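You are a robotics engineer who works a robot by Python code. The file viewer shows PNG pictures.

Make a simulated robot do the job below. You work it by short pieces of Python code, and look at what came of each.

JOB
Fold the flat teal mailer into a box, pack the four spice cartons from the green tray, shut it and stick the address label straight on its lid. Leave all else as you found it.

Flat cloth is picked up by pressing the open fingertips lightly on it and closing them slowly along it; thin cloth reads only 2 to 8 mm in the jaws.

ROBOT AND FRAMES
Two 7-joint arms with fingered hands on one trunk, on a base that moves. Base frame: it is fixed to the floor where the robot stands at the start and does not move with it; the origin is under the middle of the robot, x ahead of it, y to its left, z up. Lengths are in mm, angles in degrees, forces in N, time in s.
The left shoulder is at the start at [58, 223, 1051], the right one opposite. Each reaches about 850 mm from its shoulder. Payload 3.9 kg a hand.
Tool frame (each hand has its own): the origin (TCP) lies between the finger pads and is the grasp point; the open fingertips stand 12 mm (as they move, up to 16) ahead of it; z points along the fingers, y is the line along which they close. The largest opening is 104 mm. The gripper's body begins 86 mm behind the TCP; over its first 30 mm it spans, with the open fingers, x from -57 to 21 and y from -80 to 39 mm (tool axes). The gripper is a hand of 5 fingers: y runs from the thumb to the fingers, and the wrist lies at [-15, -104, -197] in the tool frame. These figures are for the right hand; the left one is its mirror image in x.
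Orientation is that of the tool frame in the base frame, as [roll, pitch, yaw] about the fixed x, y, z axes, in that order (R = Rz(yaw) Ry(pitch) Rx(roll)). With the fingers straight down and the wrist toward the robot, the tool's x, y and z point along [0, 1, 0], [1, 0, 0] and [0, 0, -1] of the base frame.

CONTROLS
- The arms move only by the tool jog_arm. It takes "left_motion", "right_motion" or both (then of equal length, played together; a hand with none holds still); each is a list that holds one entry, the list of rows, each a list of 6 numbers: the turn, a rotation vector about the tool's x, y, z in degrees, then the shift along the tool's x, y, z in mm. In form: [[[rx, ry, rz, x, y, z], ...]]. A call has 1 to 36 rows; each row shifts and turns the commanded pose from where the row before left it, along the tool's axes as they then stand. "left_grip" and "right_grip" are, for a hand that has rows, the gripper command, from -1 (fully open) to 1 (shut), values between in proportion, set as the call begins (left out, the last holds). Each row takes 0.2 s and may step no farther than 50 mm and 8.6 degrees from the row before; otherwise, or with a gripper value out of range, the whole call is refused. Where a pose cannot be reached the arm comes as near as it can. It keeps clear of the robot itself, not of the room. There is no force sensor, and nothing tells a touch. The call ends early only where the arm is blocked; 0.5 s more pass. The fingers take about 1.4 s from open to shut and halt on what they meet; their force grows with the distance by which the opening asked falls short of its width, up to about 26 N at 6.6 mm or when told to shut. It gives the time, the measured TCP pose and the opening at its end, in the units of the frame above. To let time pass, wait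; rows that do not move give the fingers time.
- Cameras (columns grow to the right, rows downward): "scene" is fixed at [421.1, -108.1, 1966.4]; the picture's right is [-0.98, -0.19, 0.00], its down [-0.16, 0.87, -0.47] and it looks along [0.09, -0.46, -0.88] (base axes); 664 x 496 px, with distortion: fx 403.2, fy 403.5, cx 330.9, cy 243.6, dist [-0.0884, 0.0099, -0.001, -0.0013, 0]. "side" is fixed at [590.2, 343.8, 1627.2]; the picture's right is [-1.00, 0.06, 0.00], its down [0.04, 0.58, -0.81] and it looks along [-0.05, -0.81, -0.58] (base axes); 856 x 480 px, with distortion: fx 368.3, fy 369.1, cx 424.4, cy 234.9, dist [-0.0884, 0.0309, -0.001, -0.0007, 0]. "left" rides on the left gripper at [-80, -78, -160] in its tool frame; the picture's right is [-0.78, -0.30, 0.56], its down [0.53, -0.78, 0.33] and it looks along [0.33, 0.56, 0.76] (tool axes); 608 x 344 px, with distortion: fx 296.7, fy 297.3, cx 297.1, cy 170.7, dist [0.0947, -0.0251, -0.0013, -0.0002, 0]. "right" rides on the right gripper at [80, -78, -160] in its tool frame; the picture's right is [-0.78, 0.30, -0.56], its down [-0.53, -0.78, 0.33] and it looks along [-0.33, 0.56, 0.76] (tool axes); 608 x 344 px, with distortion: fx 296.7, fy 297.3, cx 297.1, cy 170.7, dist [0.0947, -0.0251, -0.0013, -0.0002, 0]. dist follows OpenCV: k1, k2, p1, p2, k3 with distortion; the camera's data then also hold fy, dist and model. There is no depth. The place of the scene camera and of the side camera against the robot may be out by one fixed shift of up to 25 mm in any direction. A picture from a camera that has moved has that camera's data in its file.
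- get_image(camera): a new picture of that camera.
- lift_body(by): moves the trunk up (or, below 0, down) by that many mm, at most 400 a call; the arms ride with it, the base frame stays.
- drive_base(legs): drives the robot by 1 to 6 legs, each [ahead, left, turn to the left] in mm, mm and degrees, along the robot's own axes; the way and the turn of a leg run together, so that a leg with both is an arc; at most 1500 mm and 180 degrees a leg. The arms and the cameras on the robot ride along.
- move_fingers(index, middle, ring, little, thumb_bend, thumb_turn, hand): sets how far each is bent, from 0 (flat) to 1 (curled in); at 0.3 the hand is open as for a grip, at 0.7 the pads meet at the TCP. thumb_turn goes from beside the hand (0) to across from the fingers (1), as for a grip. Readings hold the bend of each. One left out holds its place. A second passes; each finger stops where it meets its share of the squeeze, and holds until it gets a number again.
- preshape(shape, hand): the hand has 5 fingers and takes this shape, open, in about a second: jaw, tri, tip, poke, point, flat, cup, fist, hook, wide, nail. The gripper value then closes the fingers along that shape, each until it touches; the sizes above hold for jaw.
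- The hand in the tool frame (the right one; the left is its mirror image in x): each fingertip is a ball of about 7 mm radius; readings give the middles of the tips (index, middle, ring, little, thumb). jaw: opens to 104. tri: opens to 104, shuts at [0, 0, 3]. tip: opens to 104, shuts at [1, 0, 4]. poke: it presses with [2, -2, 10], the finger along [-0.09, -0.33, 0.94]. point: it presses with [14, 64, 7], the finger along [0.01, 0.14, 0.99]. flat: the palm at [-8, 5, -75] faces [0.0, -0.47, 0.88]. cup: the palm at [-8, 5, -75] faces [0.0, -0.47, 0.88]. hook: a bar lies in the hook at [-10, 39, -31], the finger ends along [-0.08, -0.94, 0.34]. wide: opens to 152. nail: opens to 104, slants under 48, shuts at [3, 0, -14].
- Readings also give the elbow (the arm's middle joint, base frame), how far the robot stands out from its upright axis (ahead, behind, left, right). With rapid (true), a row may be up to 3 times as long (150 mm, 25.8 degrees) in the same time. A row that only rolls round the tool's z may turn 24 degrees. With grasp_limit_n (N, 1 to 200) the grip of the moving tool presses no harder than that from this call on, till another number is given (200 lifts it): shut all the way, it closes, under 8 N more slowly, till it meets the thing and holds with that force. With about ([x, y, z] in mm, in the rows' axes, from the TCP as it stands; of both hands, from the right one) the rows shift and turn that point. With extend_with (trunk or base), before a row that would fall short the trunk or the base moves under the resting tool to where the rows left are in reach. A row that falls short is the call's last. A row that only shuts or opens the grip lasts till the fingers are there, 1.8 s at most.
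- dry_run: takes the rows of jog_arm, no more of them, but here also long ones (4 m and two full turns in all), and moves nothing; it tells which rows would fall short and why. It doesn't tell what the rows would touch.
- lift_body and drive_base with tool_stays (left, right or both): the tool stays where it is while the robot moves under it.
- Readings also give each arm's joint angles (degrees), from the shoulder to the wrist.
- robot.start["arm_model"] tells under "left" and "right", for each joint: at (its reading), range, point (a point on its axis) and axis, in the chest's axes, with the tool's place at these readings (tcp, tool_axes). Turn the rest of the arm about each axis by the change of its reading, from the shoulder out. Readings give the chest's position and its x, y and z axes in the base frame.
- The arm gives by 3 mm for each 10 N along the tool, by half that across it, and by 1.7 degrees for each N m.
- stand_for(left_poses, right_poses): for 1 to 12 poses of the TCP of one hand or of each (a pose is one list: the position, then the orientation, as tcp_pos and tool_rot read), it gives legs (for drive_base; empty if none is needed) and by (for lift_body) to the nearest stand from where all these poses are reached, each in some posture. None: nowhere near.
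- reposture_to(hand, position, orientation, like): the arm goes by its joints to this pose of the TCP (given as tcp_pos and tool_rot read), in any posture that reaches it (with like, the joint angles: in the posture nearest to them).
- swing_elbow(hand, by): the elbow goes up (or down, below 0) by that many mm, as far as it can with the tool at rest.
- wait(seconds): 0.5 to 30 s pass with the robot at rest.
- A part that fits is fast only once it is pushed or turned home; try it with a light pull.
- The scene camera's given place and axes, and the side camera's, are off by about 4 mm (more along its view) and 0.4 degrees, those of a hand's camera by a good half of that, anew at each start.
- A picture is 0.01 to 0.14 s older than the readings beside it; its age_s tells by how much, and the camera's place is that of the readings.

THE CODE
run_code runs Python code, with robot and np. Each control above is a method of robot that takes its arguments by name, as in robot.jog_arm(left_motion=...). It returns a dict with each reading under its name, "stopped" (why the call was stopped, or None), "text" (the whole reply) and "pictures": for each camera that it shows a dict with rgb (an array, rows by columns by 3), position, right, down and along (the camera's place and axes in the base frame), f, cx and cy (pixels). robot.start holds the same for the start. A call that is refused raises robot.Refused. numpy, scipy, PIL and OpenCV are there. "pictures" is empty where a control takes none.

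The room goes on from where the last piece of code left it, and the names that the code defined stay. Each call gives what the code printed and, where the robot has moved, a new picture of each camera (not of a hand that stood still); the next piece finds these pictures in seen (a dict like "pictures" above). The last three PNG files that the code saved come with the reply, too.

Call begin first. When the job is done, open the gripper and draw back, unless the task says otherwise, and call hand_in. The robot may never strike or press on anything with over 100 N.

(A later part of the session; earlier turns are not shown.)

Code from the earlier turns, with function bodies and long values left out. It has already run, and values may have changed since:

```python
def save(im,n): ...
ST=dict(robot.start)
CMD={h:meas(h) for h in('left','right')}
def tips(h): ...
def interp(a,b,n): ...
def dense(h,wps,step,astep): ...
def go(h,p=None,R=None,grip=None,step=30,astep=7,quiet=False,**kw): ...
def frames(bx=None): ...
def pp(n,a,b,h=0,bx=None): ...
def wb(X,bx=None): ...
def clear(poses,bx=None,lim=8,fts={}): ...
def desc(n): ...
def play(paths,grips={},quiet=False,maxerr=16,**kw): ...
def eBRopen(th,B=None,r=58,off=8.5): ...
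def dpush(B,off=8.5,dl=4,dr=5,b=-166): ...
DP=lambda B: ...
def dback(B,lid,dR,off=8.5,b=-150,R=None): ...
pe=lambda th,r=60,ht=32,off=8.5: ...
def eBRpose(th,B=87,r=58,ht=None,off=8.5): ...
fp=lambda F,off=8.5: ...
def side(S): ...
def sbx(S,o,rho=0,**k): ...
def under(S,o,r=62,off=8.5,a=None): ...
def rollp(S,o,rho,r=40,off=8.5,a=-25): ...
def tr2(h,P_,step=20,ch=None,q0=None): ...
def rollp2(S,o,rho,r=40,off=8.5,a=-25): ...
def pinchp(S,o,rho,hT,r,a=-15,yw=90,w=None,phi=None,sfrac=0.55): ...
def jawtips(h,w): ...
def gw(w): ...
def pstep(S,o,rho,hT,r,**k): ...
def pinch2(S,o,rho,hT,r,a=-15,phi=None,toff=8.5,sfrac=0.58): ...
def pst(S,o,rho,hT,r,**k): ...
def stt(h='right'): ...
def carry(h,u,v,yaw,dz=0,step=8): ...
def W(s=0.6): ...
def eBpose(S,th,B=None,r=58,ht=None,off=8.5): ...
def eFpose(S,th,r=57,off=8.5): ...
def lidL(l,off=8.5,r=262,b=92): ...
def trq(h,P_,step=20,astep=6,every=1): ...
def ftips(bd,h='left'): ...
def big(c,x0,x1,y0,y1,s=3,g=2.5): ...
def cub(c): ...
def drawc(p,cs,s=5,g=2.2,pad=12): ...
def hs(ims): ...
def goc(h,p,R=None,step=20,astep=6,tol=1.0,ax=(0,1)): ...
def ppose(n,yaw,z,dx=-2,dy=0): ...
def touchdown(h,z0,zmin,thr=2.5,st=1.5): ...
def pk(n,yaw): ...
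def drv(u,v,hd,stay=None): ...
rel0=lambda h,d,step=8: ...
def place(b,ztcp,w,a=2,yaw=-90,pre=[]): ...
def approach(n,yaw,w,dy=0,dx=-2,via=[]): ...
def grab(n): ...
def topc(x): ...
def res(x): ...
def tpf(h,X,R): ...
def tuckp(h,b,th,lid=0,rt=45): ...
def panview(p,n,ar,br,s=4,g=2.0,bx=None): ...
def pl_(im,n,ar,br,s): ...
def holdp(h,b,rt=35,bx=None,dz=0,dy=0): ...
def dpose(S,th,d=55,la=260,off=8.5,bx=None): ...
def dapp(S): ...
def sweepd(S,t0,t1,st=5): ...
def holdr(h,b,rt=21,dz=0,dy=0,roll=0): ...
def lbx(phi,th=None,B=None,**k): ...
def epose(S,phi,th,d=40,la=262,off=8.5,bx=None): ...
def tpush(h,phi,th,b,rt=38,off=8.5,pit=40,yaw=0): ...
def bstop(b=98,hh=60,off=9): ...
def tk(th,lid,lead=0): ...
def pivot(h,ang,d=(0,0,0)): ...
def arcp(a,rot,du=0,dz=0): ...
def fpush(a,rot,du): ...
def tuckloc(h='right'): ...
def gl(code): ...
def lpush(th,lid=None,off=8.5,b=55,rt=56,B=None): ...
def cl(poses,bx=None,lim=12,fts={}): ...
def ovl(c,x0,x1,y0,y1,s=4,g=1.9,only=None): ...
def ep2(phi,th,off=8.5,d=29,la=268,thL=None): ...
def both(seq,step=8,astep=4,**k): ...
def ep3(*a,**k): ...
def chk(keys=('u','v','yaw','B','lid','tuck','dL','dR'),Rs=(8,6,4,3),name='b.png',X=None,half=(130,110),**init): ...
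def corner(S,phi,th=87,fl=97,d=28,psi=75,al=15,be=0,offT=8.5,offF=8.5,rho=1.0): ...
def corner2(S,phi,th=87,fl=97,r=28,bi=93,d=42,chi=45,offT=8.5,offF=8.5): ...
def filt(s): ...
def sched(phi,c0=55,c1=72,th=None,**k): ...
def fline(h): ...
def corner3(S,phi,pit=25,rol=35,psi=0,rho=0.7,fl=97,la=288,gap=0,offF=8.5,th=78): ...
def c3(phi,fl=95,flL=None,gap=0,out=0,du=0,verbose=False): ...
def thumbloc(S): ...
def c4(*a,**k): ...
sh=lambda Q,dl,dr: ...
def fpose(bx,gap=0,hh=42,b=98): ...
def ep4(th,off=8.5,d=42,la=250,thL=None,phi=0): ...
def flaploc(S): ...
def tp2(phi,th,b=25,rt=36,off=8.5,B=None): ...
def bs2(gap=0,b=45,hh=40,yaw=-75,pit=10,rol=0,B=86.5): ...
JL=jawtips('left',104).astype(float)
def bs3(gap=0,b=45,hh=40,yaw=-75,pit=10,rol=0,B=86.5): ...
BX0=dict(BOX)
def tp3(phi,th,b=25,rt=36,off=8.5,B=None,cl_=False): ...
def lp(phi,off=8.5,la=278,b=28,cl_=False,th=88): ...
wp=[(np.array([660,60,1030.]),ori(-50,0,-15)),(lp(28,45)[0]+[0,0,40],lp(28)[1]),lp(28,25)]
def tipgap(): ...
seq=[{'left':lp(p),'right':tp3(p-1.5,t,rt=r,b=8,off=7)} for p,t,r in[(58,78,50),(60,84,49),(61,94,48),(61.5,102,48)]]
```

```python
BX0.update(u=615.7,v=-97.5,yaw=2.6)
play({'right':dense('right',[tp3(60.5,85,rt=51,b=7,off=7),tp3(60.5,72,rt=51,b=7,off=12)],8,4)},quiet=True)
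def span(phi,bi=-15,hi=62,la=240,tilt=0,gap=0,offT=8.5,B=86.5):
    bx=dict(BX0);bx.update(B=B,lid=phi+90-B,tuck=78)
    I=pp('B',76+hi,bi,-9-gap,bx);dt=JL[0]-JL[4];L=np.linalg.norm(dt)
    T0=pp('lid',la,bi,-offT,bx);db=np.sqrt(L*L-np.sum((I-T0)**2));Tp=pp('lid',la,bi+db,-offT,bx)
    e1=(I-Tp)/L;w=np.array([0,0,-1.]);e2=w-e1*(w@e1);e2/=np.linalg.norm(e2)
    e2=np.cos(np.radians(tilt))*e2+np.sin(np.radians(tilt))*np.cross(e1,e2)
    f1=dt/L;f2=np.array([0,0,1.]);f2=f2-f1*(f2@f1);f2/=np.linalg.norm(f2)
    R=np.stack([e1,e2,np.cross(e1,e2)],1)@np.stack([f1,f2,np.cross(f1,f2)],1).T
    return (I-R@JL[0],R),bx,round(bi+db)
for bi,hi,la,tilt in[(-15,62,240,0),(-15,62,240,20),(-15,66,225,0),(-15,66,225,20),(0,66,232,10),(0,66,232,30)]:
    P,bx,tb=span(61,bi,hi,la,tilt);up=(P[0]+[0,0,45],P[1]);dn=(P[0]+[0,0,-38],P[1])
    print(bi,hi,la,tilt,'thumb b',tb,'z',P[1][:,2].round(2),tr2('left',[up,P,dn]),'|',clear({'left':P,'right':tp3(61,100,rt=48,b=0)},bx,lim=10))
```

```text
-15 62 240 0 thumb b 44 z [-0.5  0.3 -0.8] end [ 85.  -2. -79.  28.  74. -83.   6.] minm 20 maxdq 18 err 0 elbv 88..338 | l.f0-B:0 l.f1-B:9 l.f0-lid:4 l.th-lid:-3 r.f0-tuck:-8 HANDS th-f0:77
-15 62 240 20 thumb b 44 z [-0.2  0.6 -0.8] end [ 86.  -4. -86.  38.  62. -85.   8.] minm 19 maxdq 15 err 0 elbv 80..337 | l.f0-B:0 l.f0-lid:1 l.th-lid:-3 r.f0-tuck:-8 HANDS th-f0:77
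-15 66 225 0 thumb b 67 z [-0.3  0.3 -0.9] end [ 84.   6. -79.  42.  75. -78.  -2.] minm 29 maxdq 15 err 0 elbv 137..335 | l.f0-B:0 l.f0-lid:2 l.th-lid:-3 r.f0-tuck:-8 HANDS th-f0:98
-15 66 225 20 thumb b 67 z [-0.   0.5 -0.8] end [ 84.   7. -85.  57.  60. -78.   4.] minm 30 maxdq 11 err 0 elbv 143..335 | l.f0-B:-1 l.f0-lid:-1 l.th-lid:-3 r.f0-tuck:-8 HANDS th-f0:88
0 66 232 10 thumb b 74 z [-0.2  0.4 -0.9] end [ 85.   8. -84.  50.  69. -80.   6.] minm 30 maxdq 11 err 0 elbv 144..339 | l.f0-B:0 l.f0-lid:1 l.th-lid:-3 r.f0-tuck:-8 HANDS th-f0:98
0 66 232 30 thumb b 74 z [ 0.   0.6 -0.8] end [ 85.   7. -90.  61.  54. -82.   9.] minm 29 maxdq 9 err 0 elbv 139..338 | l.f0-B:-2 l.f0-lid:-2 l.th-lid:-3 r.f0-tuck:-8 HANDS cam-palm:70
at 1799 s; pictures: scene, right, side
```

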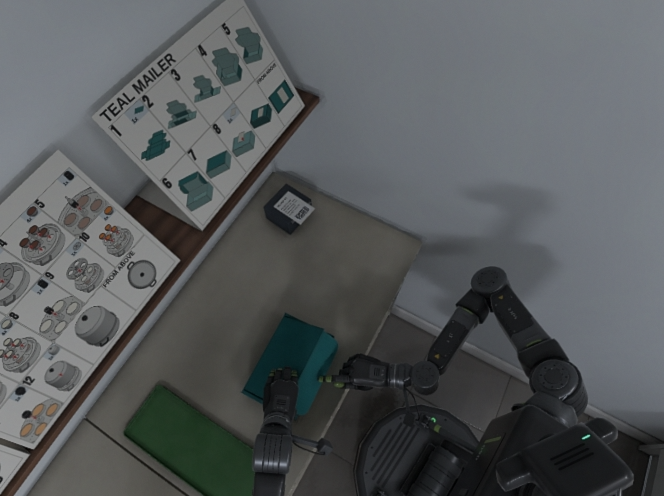

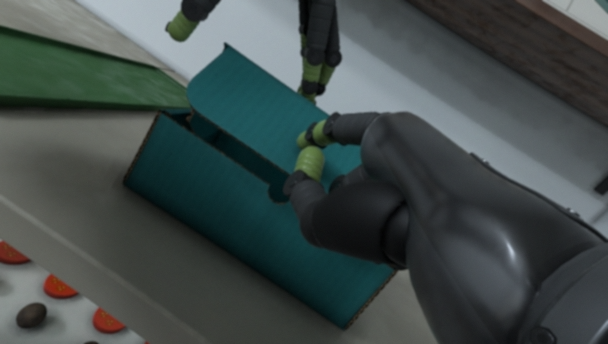

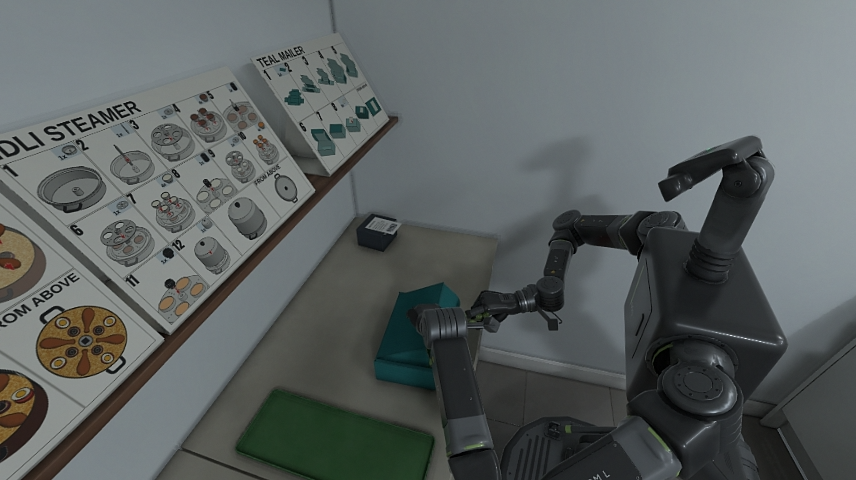

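```python
rel0('right',[-25,0,5],step=12)
def lp_(p,off=8.5): return lp(p,off,la=282)
play({'left':dense('left',[lp_(p) for p in(55,48,41,34)]+[lp_(30,25)],8,4)})
P,bx,tb=span(61,-5,64,235,5,gap=5)
U=(P[0]+[8,0,95],P[1])
wp=[(CMD['left'][0]+[15,0,25],CMD['left'][1]),U]
print(tr2('left',wp+[P]))
chk(keys=('u','v','yaw','lid','tuck'),Rs=(16,12,8,6,4,3),B=87,lid=43,tuck=77)
for q in dense('left',wp,20,8): print(clear({'left':q},lim=15),end='|')
```

```text
right tcp [ 453.7 -121.2  873.8] err [0.5 0.3 1. ] aerr [-0.1  0.  -0.3] w 0.0 elb [ 214. -511.  966.] q [ 53  44 -90 135 -27 -62  88]
left tcp [632.1 -13.4 988.7] err [-0.3 -1.8  0.7] aerr [-0.   0.1 -0.2] w 101.6 elb [ 414.  300. 1082.] q [ 82  35 -60  81  91 -76 -14]
end [ 90.   3. -84.  41.  76. -84.  10.] minm 23 maxdq 11 err 0 elbv 104..300
fit u=615.3(0.6) v=-98.0(0.4) yaw=3.0(0.3) lid=47.4(0.3) tuck=72.8(1.1) n 800 med 1.02
phi 44.4 L (271,-50,87.3) R (330,106,117.0)
||||||||
at 1804 s; pictures: scene, right, left, side, b.png
```

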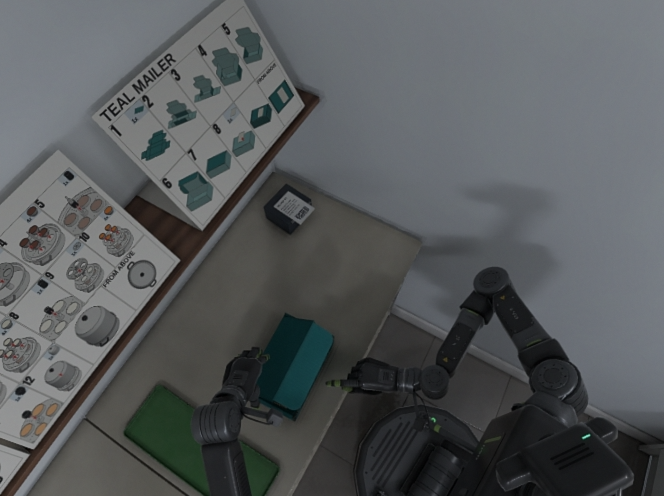

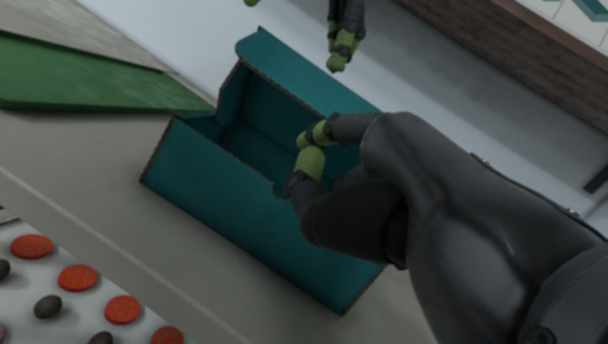

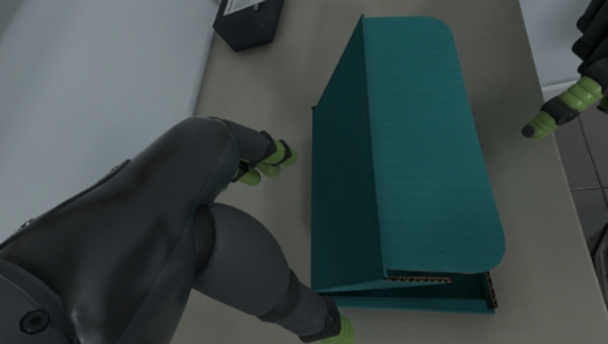

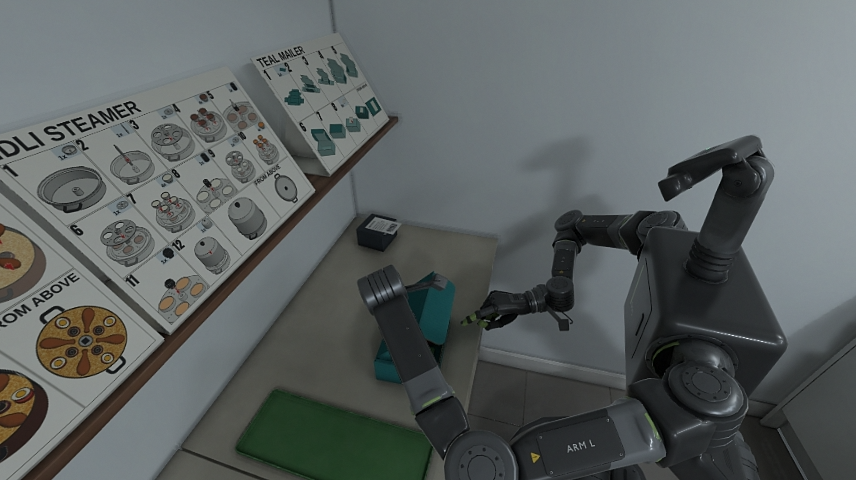

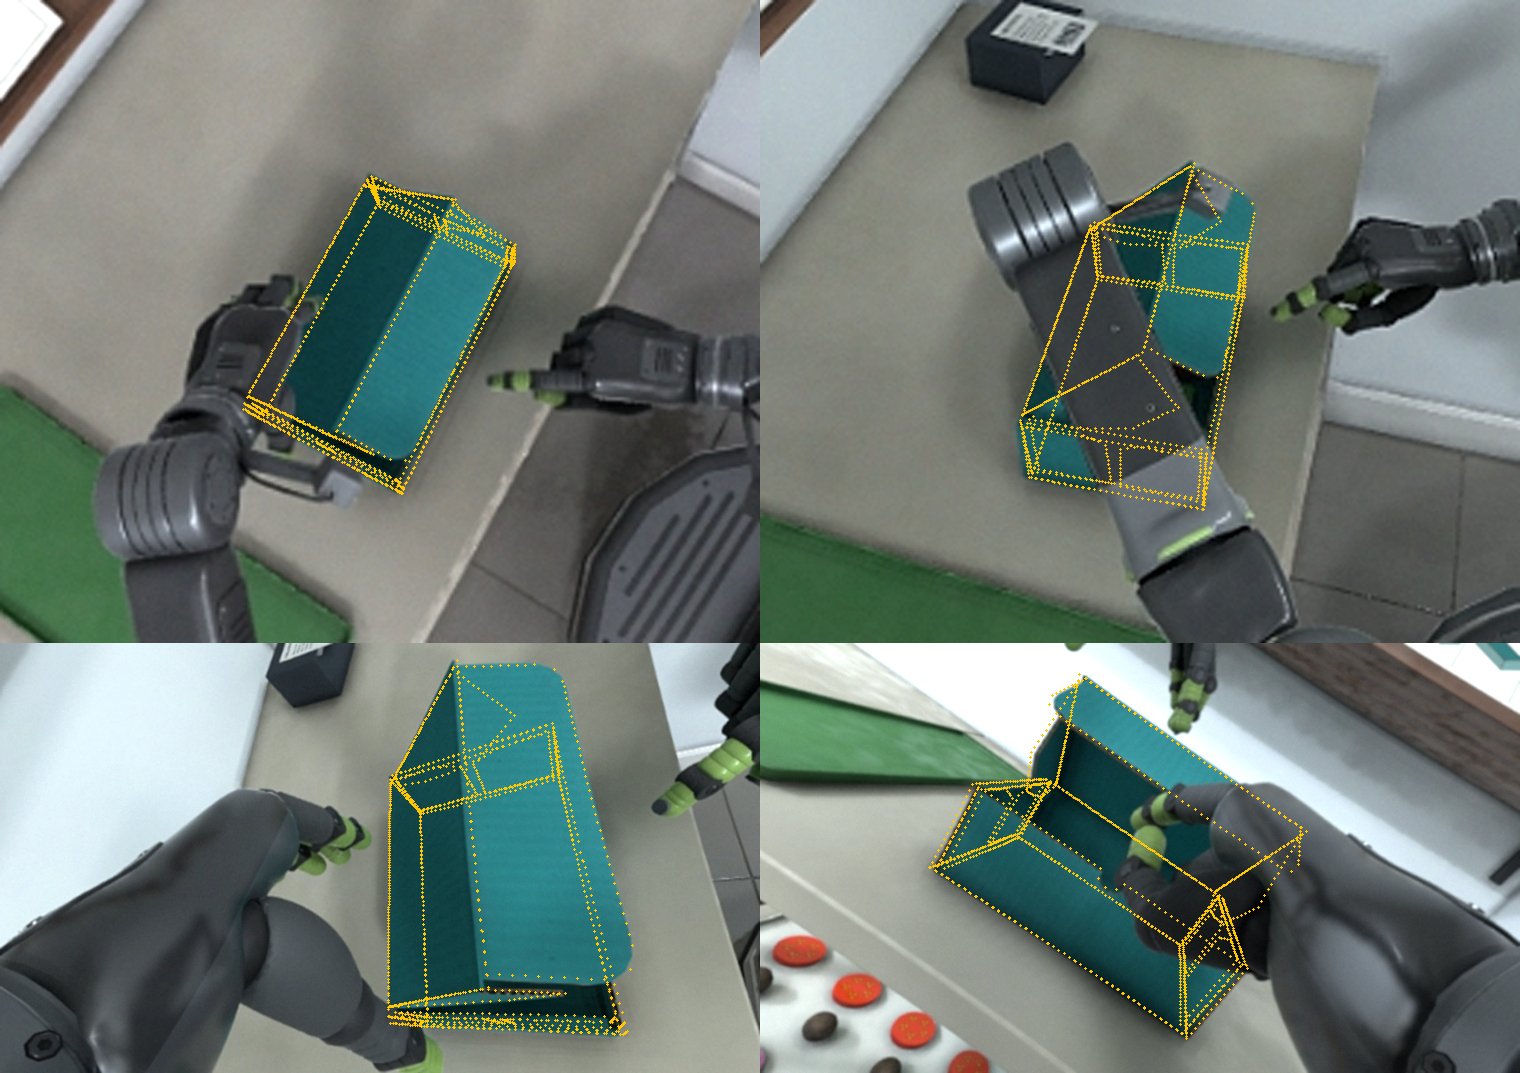

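```python
BX0.update(u=615.3,v=-98,yaw=2.8)
P,bx,tb=span(61,-5,64,235,5,gap=2)
U=(P[0]+[8,0,95],P[1])
wp=[(CMD['left'][0]+[15,0,25],CMD['left'][1]),U]
play({'left':dense('left',wp,15,4)})
play({'left':dense('left',[(P[0]+[5,0,45],P[1]),(P[0]+[3,0,15],P[1]),P],6,4)})
def lloc():
    F=frames();t=tips('left');return 'thumb on lid %s index on B %s'%(((t[4]-F['lid'][1])@F['lid'][0]).round(1),((t[0]-F['B'][1])@F['B'][0]-[76,0,0]).round(1))
chk(keys=('u','v','yaw','lid','tuck'),Rs=(12,8,6,4,3),B=87,lid=63,tuck=75);print(lloc(),tipgap(),ST['left_fingertips'])
```

```text
left tcp [675.3 -67.2 975.9] err [-1.3 -1.   0.3] aerr [ 0.2 -0.1 -0.2] w 101.6 elb [ 442.  113. 1154.] q [ 98   2 -79  38  76 -93   4]
left tcp [667.9 -66.5 881.8] err [-0.7 -0.3  1.2] aerr [ 0.3  0.1 -0. ] w 101.6 elb [ 442.  127. 1103.] q [ 88   5 -82  43  74 -85   8]
fit u=614.9(0.6) v=-98.4(0.7) yaw=2.6(0.4) lid=62.6(0.4) tuck=73.6(1.4) n 473 med 0.97
phi 59.6 L (137,13,113.7) R (351,56,117.5)
thumb on lid [236.4  61.2  -8.1] index on B [ 64.8  -4.4 -11.2] tuck tip a -99.5 h 106.1 | wall inner top a -75.8 h 76.0 [[-5.9, 59.0, 3.1], [11.3, 59.6, 3.2], [28.2, 60.0, 0.3], [44.2, 57.8, -19.1], [-0.3, -60.5, 1.5]]
at 1812 s; pictures: scene, left, side, b.png
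```

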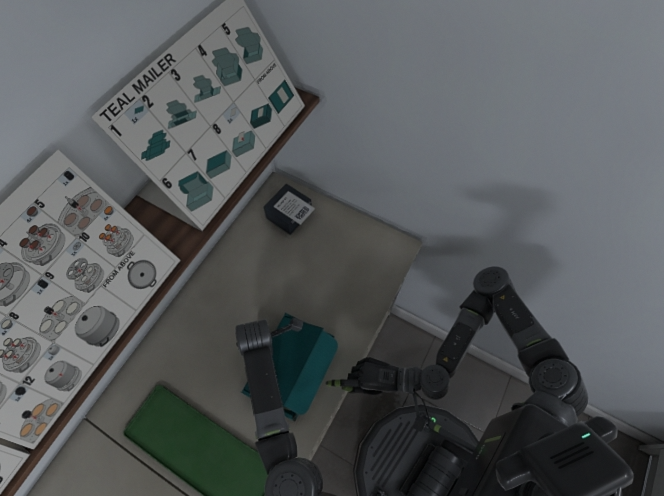

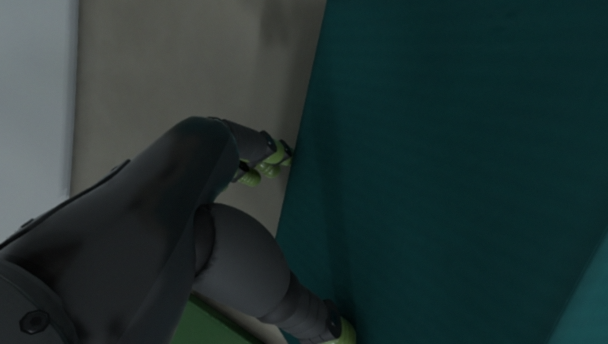

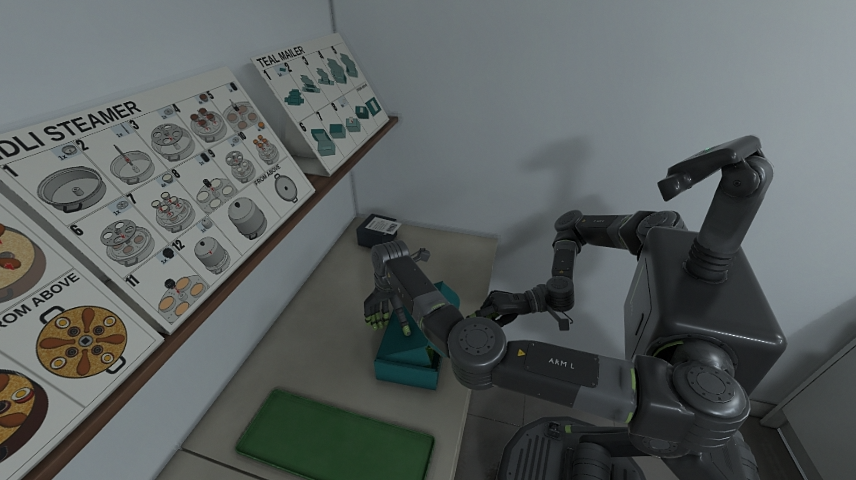

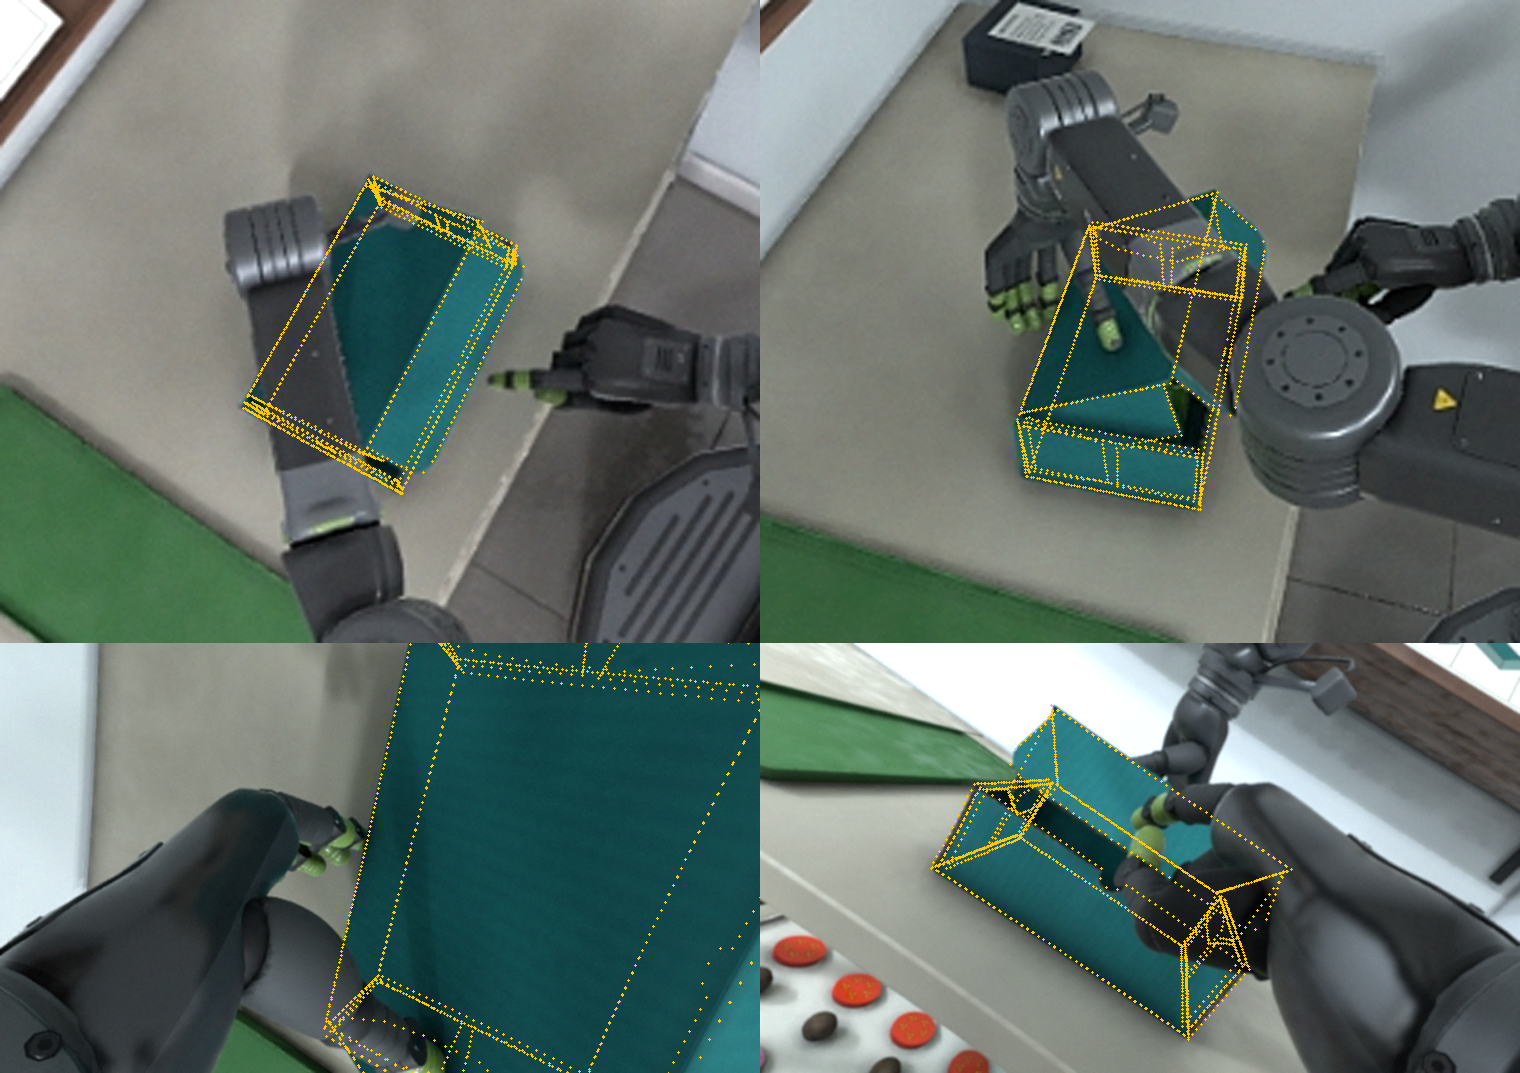

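```python
rel0('left',[-2,0,0.5],step=3)
BX0.update(u=615.3)
path=[tp3(60,74,rt=46,b=-2,off=14),tp3(60,84,rt=46,b=-2,off=7),tp3(60,94,rt=46,b=-2,off=7),tp3(60,104,rt=46,b=-2,off=7)]
print(tr2('right',path))
play({'right':dense('right',path[:1],12,4)+[q for i in range(3) for q in interp(path[i],path[i+1],2)]})
chk(keys=('u','v','yaw','lid','tuck'),Rs=(12,8,6,4,3),B=86.5,lid=63.5,tuck=99);print(lloc(),tipgap(),tuckloc()[0])
save(np.hstack([big('right',110,330,60,240,4,2.0),big('side',370,460,320,410,8,2.0)]),'a.png')
```

```text
left tcp [665.8 -66.1 879.9] err [-0.8  0.  -1.2] aerr [ 0.2  0.  -0.1] w 97.2 elb [ 445.  132. 1103.] q [ 88   5 -82  44  73 -85   9]
end [ 25.  35. -54. 124. -14. -43.  57.] minm 11 maxdq 18 err 0 elbv -501..-463
right tcp [ 503.6 -132.4  853.6] err [-1.5 -2.2  1.2] aerr [ 0.2 -0.5  0.2] w 0.0 elb [ 223. -512.  971.] q [ 54  43 -88 124 -26 -52  92]
fit u=614.0(0.6) v=-97.5(0.7) yaw=3.1(0.4) lid=65.3(0.5) tuck=104.4(4.6) n 462 med 1.1
phi 61.8 L (141,14,111.5) R (301,42,106.3)
thumb on lid [234.1  59.5  -8.9] index on B [65.4 -2.2 -7.3] tuck tip a -68.8 h 80.8 | wall inner top a -75.8 h 76.0 [39.5, -3.0, -9.3]
at 1815 s; pictures: scene, right, left, side, b.png, a.png
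```

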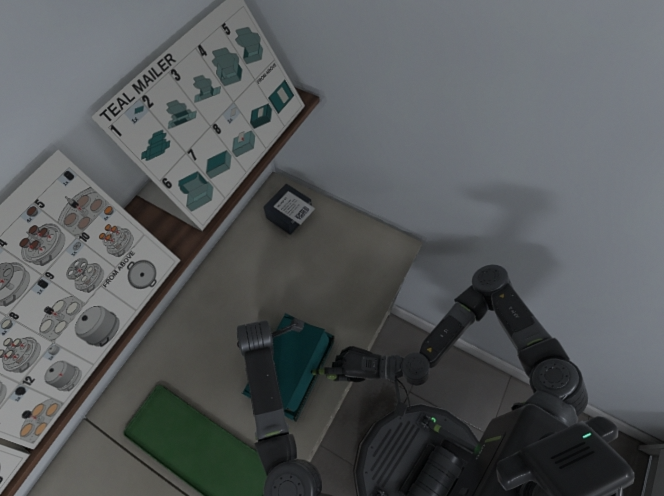

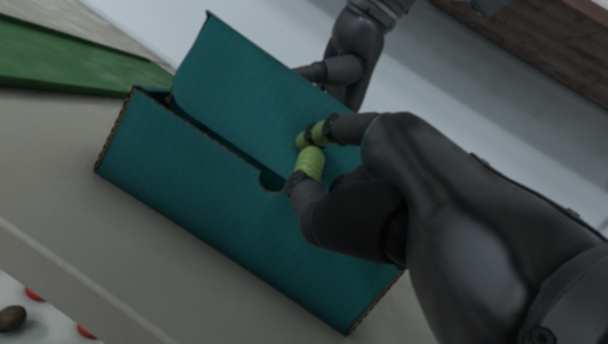

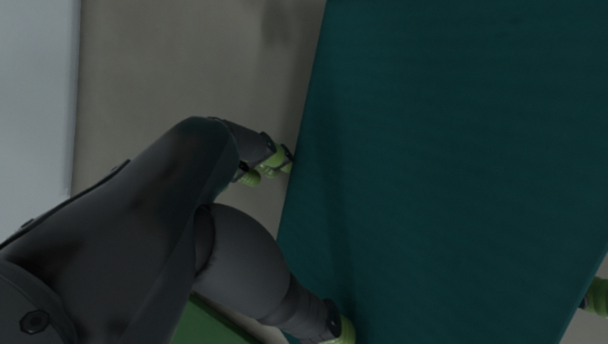

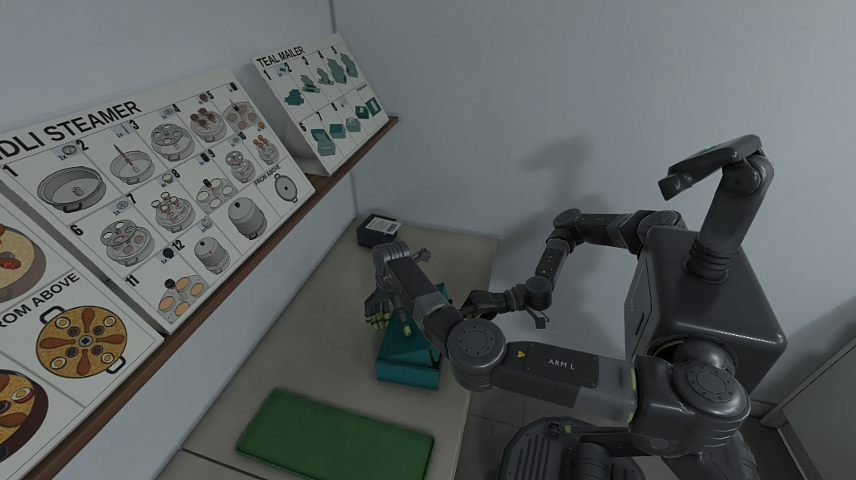

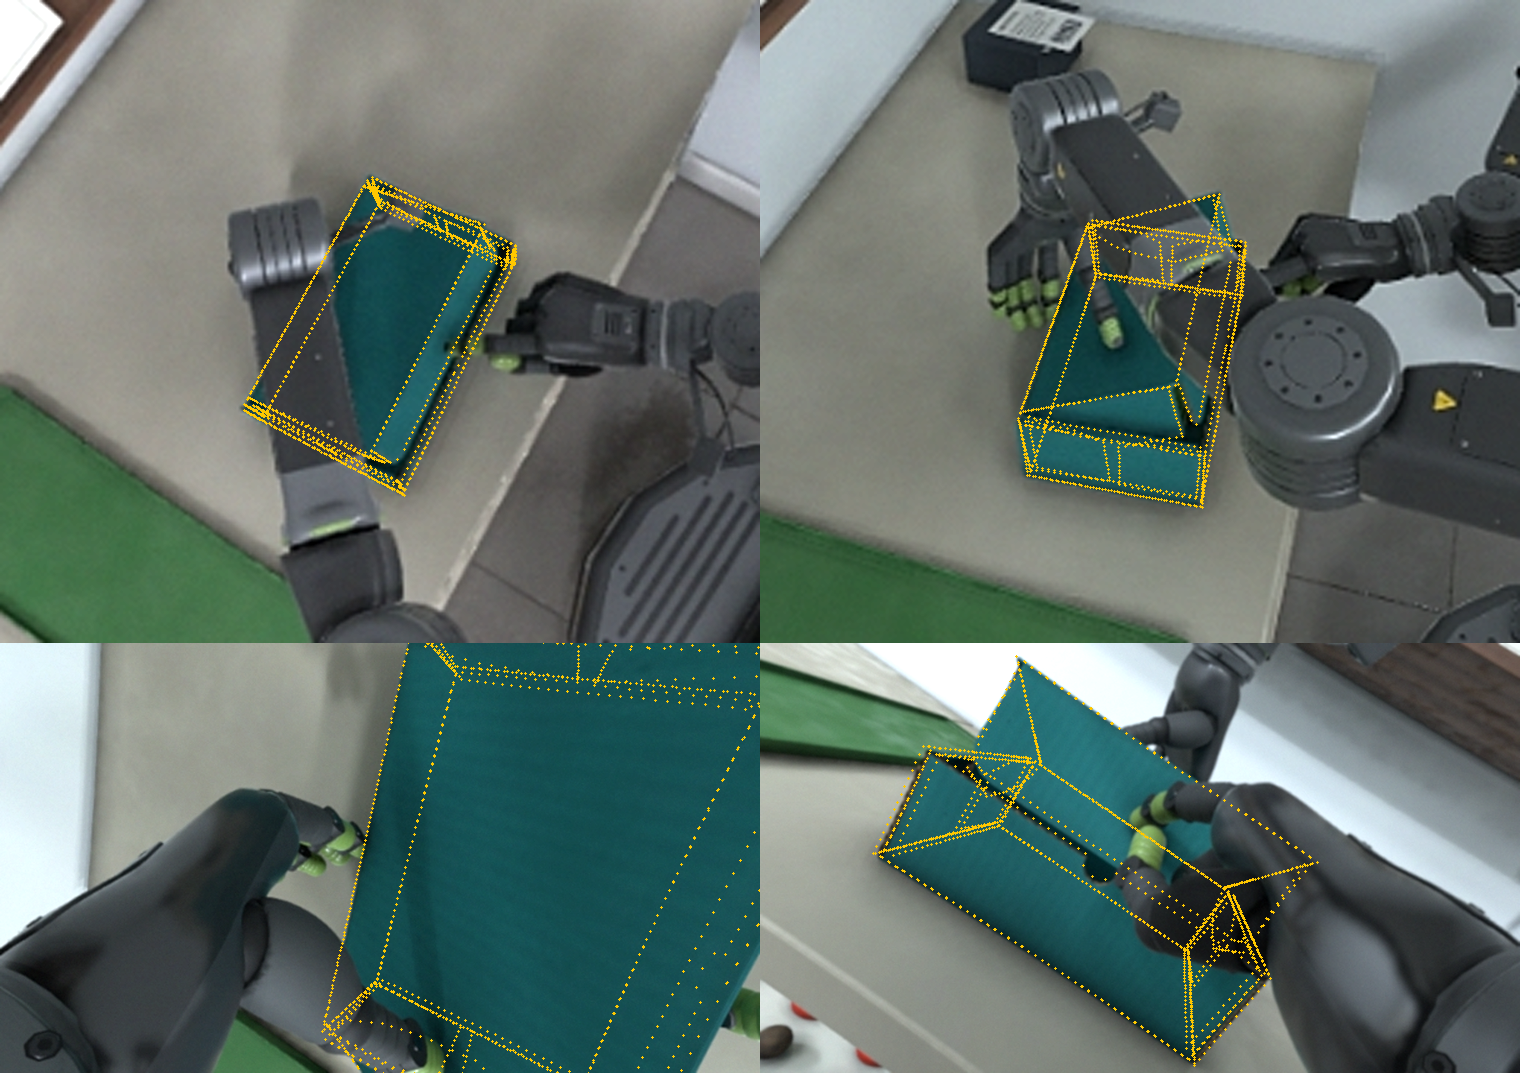

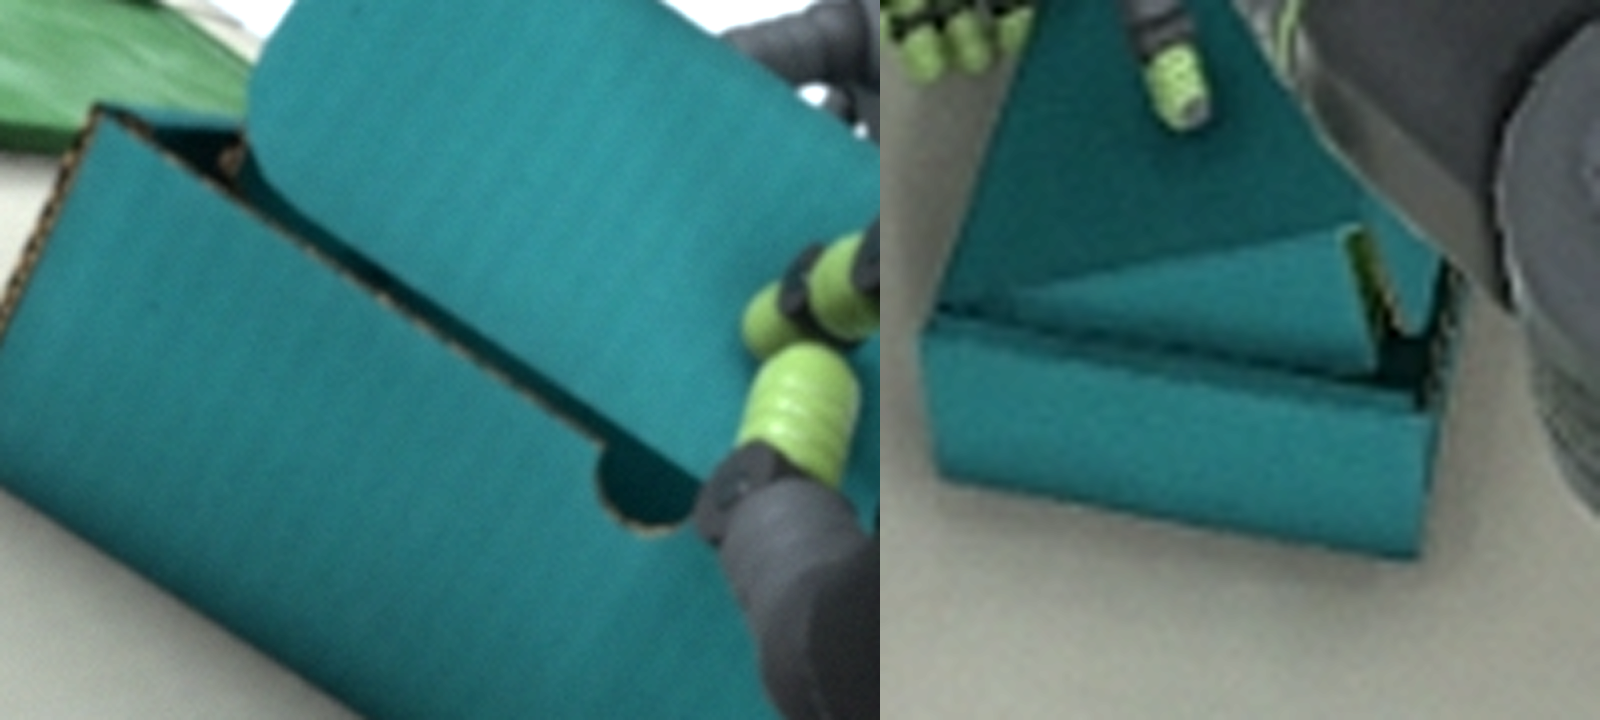

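```python
BX0.update(u=614.3,v=-97.7,yaw=3.0)
L0=CMD['left']
def ld(phi,du=0):
    f=lambda p:72/np.tan(np.radians(p))+8.5/np.sin(np.radians(p))
    return (L0[0]+[du,0,f(phi)-f(61.8)],L0[1])
seq=[{'left':ld(p),'right':tp3(p,t,rt=r,b=-2,off=o,B=86.5)} for p,t,r,o in[(65,101,38,8.5),(68,98,35,9),(71,94,26,14),(74,90,14,28)]]
print(tr2('right',[q['right'] for q in seq]),clear(seq[1],lbx(68,98)),clear(seq[2],lbx(71,95)))
both(seq,step=10,astep=5)
chk(keys=('u','v','yaw','lid'),Rs=(12,8,6,4,3),B=86.5,lid=77,tuck=95);print(lloc(),tipgap())
save(np.hstack([big('right',110,330,60,240,4,2.0),big('side',370,460,320,410,8,2.0)]),'a.png')
```

```text
end [ 21.  37. -55. 128. -22. -43.  62.] minm 16 maxdq 17 err 0 elbv -494..-472 l.f0-B:0 l.f0-lid:6 l.th-lid:-2 r.f0-tuck:-3 HANDS th-f0:88 l.f0-B:0 l.f0-lid:7 l.th-lid:-2 r.f0-tuck:1 HANDS th-f0:92
left tcp [668.1 -66.5 864. ] err [ 1.5 -0.4  1.7] aerr [ 0.3 -0.  -0. ] w 94.4 elb [ 446.  127. 1094.] q [ 87   5 -82  44  73 -84   9]
right tcp [ 480.8 -131.   853. ] err [ 0.2 -0.1 -0.7] aerr [-0.1 -0.  -0.2] w 0.0 elb [ 206. -514.  961.] q [ 50  44 -88 128 -32 -55  91]
fit u=608.3(0.6) v=-96.5(0.8) yaw=3.2(0.4) lid=71.7(0.3) n 393 med 0.99
phi 68.2 L (132,29,109.5) R (322,33,105.8)
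thumb on lid [220.3  59.3  -7.7] index on B [ 49.8  -1.3 -12.4] tuck tip a -79.2 h 66.7 | wall inner top a -75.8 h 76.0
at 1820 s; pictures: scene, right, left, side, b.png, a.png
```

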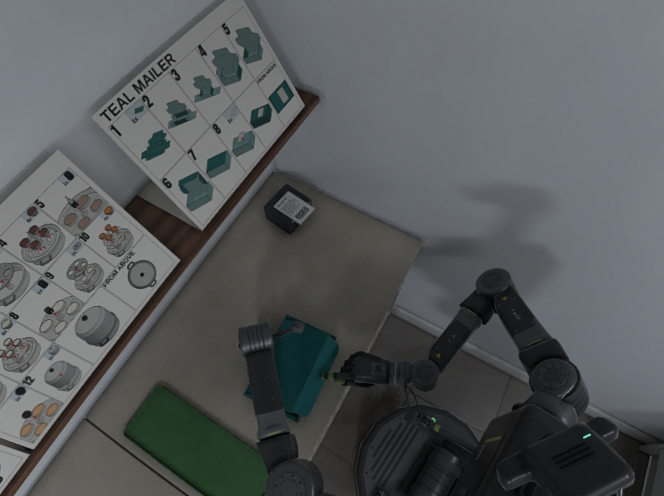

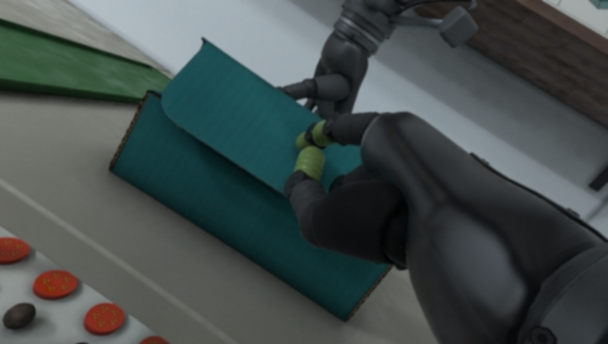

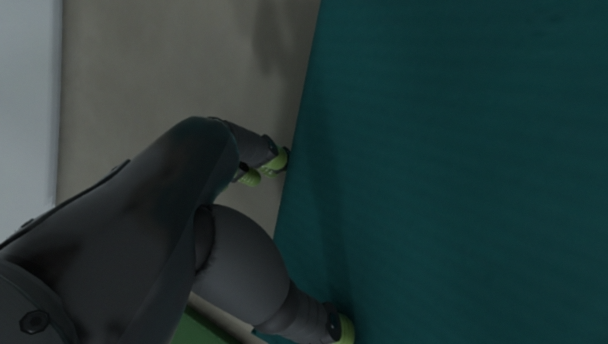

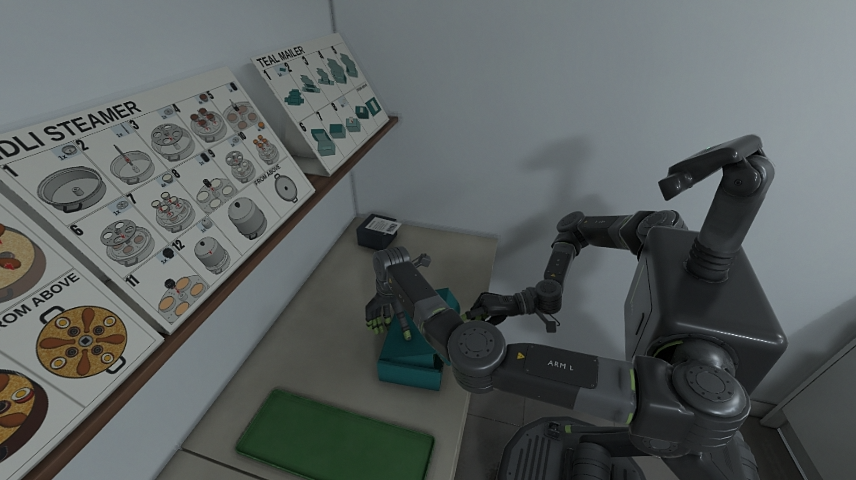

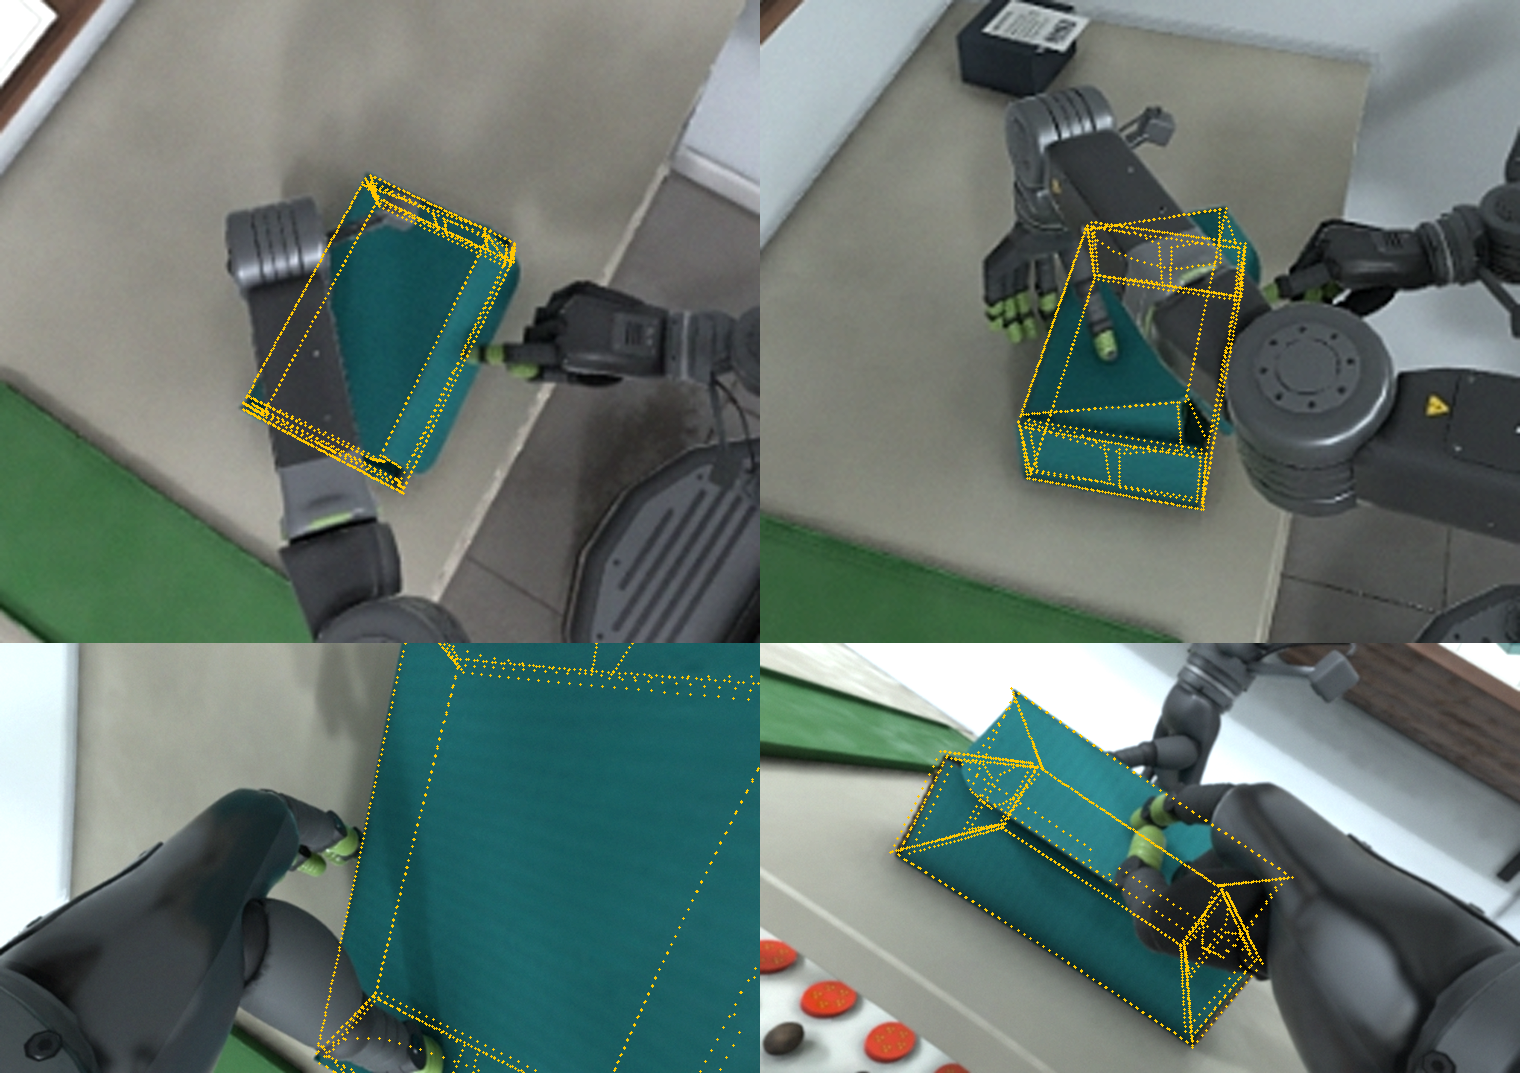

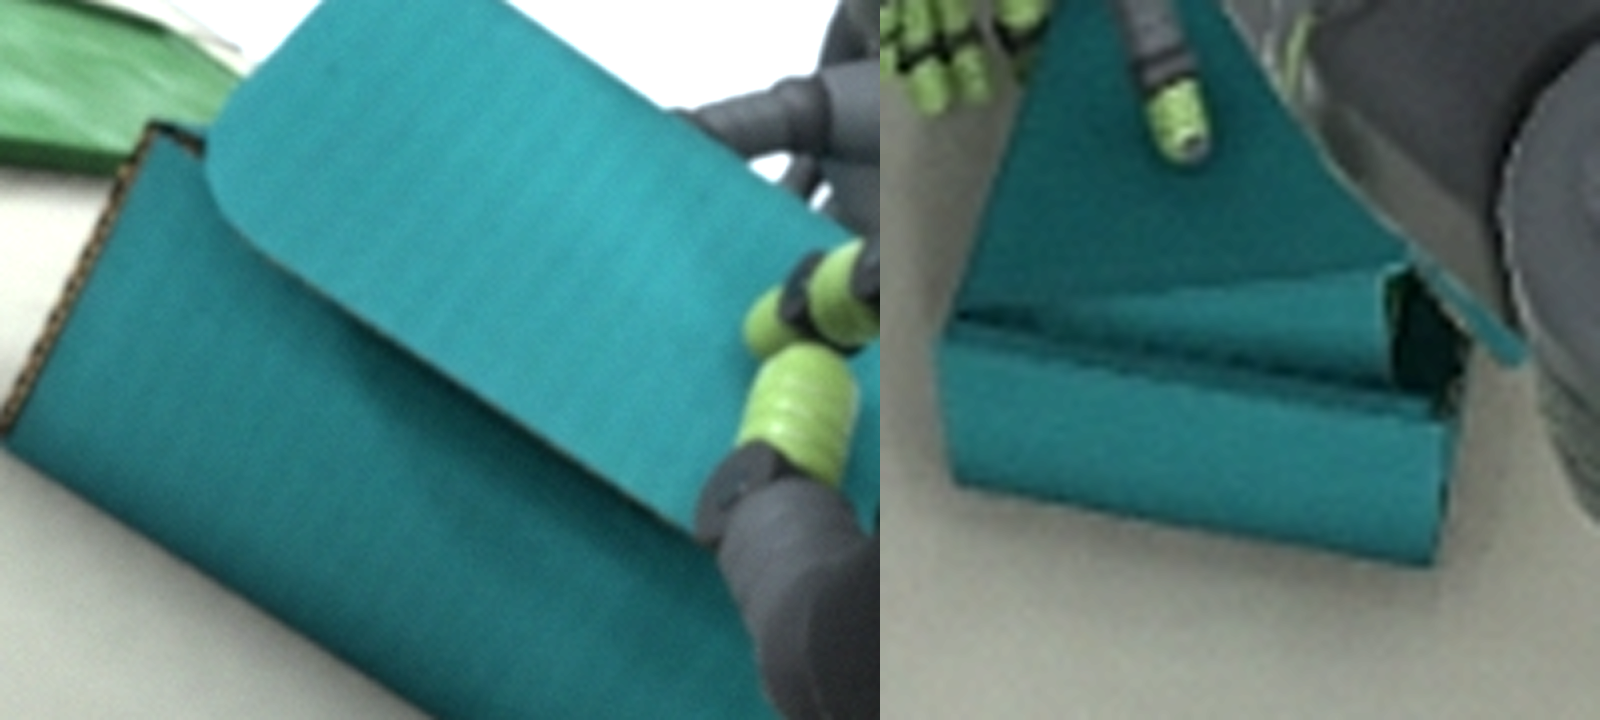

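```python
rel0('right',[-12,0,6],step=10)
go('left',L0[0]+[0,0,1],L0[1],step=6)
chk(keys=('u','v','yaw','lid','tuck'),Rs=(12,8,6,4,3),B=86.5,lid=62,tuck=79,name='a.png');print(lloc(),tipgap())
path=[tp3(60,76,rt=48,b=-2,off=16),tp3(60,84,rt=48,b=-2,off=7),tp3(60,94,rt=48,b=-2,off=7),tp3(60.5,104,rt=47,b=-2,off=7)]
play({'right':dense('right',path[:1],12,4)+[q for i in range(3) for q in interp(path[i],path[i+1],2)]})
R1=CMD['right']
both([{'left':ld(68),'right':(R1[0]+[-1,0,-11],R1[1])}],step=4)
chk(keys=('u','v','yaw','lid'),Rs=(12,8,6,4,3),u=614,B=86.5,lid=70,tuck=102);print(lloc(),tipgap(),tuckloc()[0])
save(np.hstack([big('right',110,330,60,240,4,2.0),big('side',370,460,320,410,8,2.0)]),'c.png')
```

```text
right tcp [ 468.4 -130.3  860. ] err [-0.3  0.6  0.3] aerr [-0.2  0.  -0.3] w 0.0 elb [ 207. -513.  966.] q [ 51  45 -90 131 -32 -57  91]
left tcp [665.5 -66.1 882.2] err [-1.2  0.   0.1] aerr [ 0.1 -0.1 -0.1] w 91.7 elb [ 444.  131. 1105.] q [ 88   6 -81  45  73 -86   9]
fit u=607.6(0.7) v=-97.4(0.9) yaw=2.9(0.4) lid=62.4(0.4) tuck=79.4(1.6) n 441 med 1.02
phi 58.9 L (134,10,115.5) R (327,61,108.0)
thumb on lid [227.4  56.3  -8.1] index on B [ 65.9  -5.9 -15.1] tuck tip a -93.7 h 103.3 | wall inner top a -75.8 h 76.0
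right tcp [ 502.8 -129.6  849.8] err [-1.   0.6 -0.2] aerr [-0.1 -0.2  0.1] w 95.9 elb [ 217. -511.  968.] q [ 54  43 -88 124 -26 -52  90]
left tcp [667.5 -66.3 872.8] err [ 0.8 -0.2  1.7] aerr [ 0.  -0.4  0.1] w 101.0 elb [ 445.  129. 1099.] q [ 87   5 -81  44  72 -85   9]
right tcp [ 502.2 -130.5  839.3] err [-0.7 -0.2  0.3] aerr [-0.2 -0.   0.1] w 95.9 elb [ 221. -508.  964.] q [ 53  42 -89 123 -28 -52  92]
fit u=616.9(0.7) v=-95.9(0.7) yaw=3.9(0.4) lid=68.2(0.4) n 438 med 1.06
phi 64.7 L (138,23,116.6) R (302,51,106.7)
thumb on lid [233.5  58.8  -6.6] index on B [56.9 -8.  -7.5] tuck tip a -71.6 h 73.9 | wall inner top a -75.8 h 76.0 [48.5, -2.4, -10.5]
at 1829 s; pictures: scene, right, left, side, a.png, b.png, c.png
```

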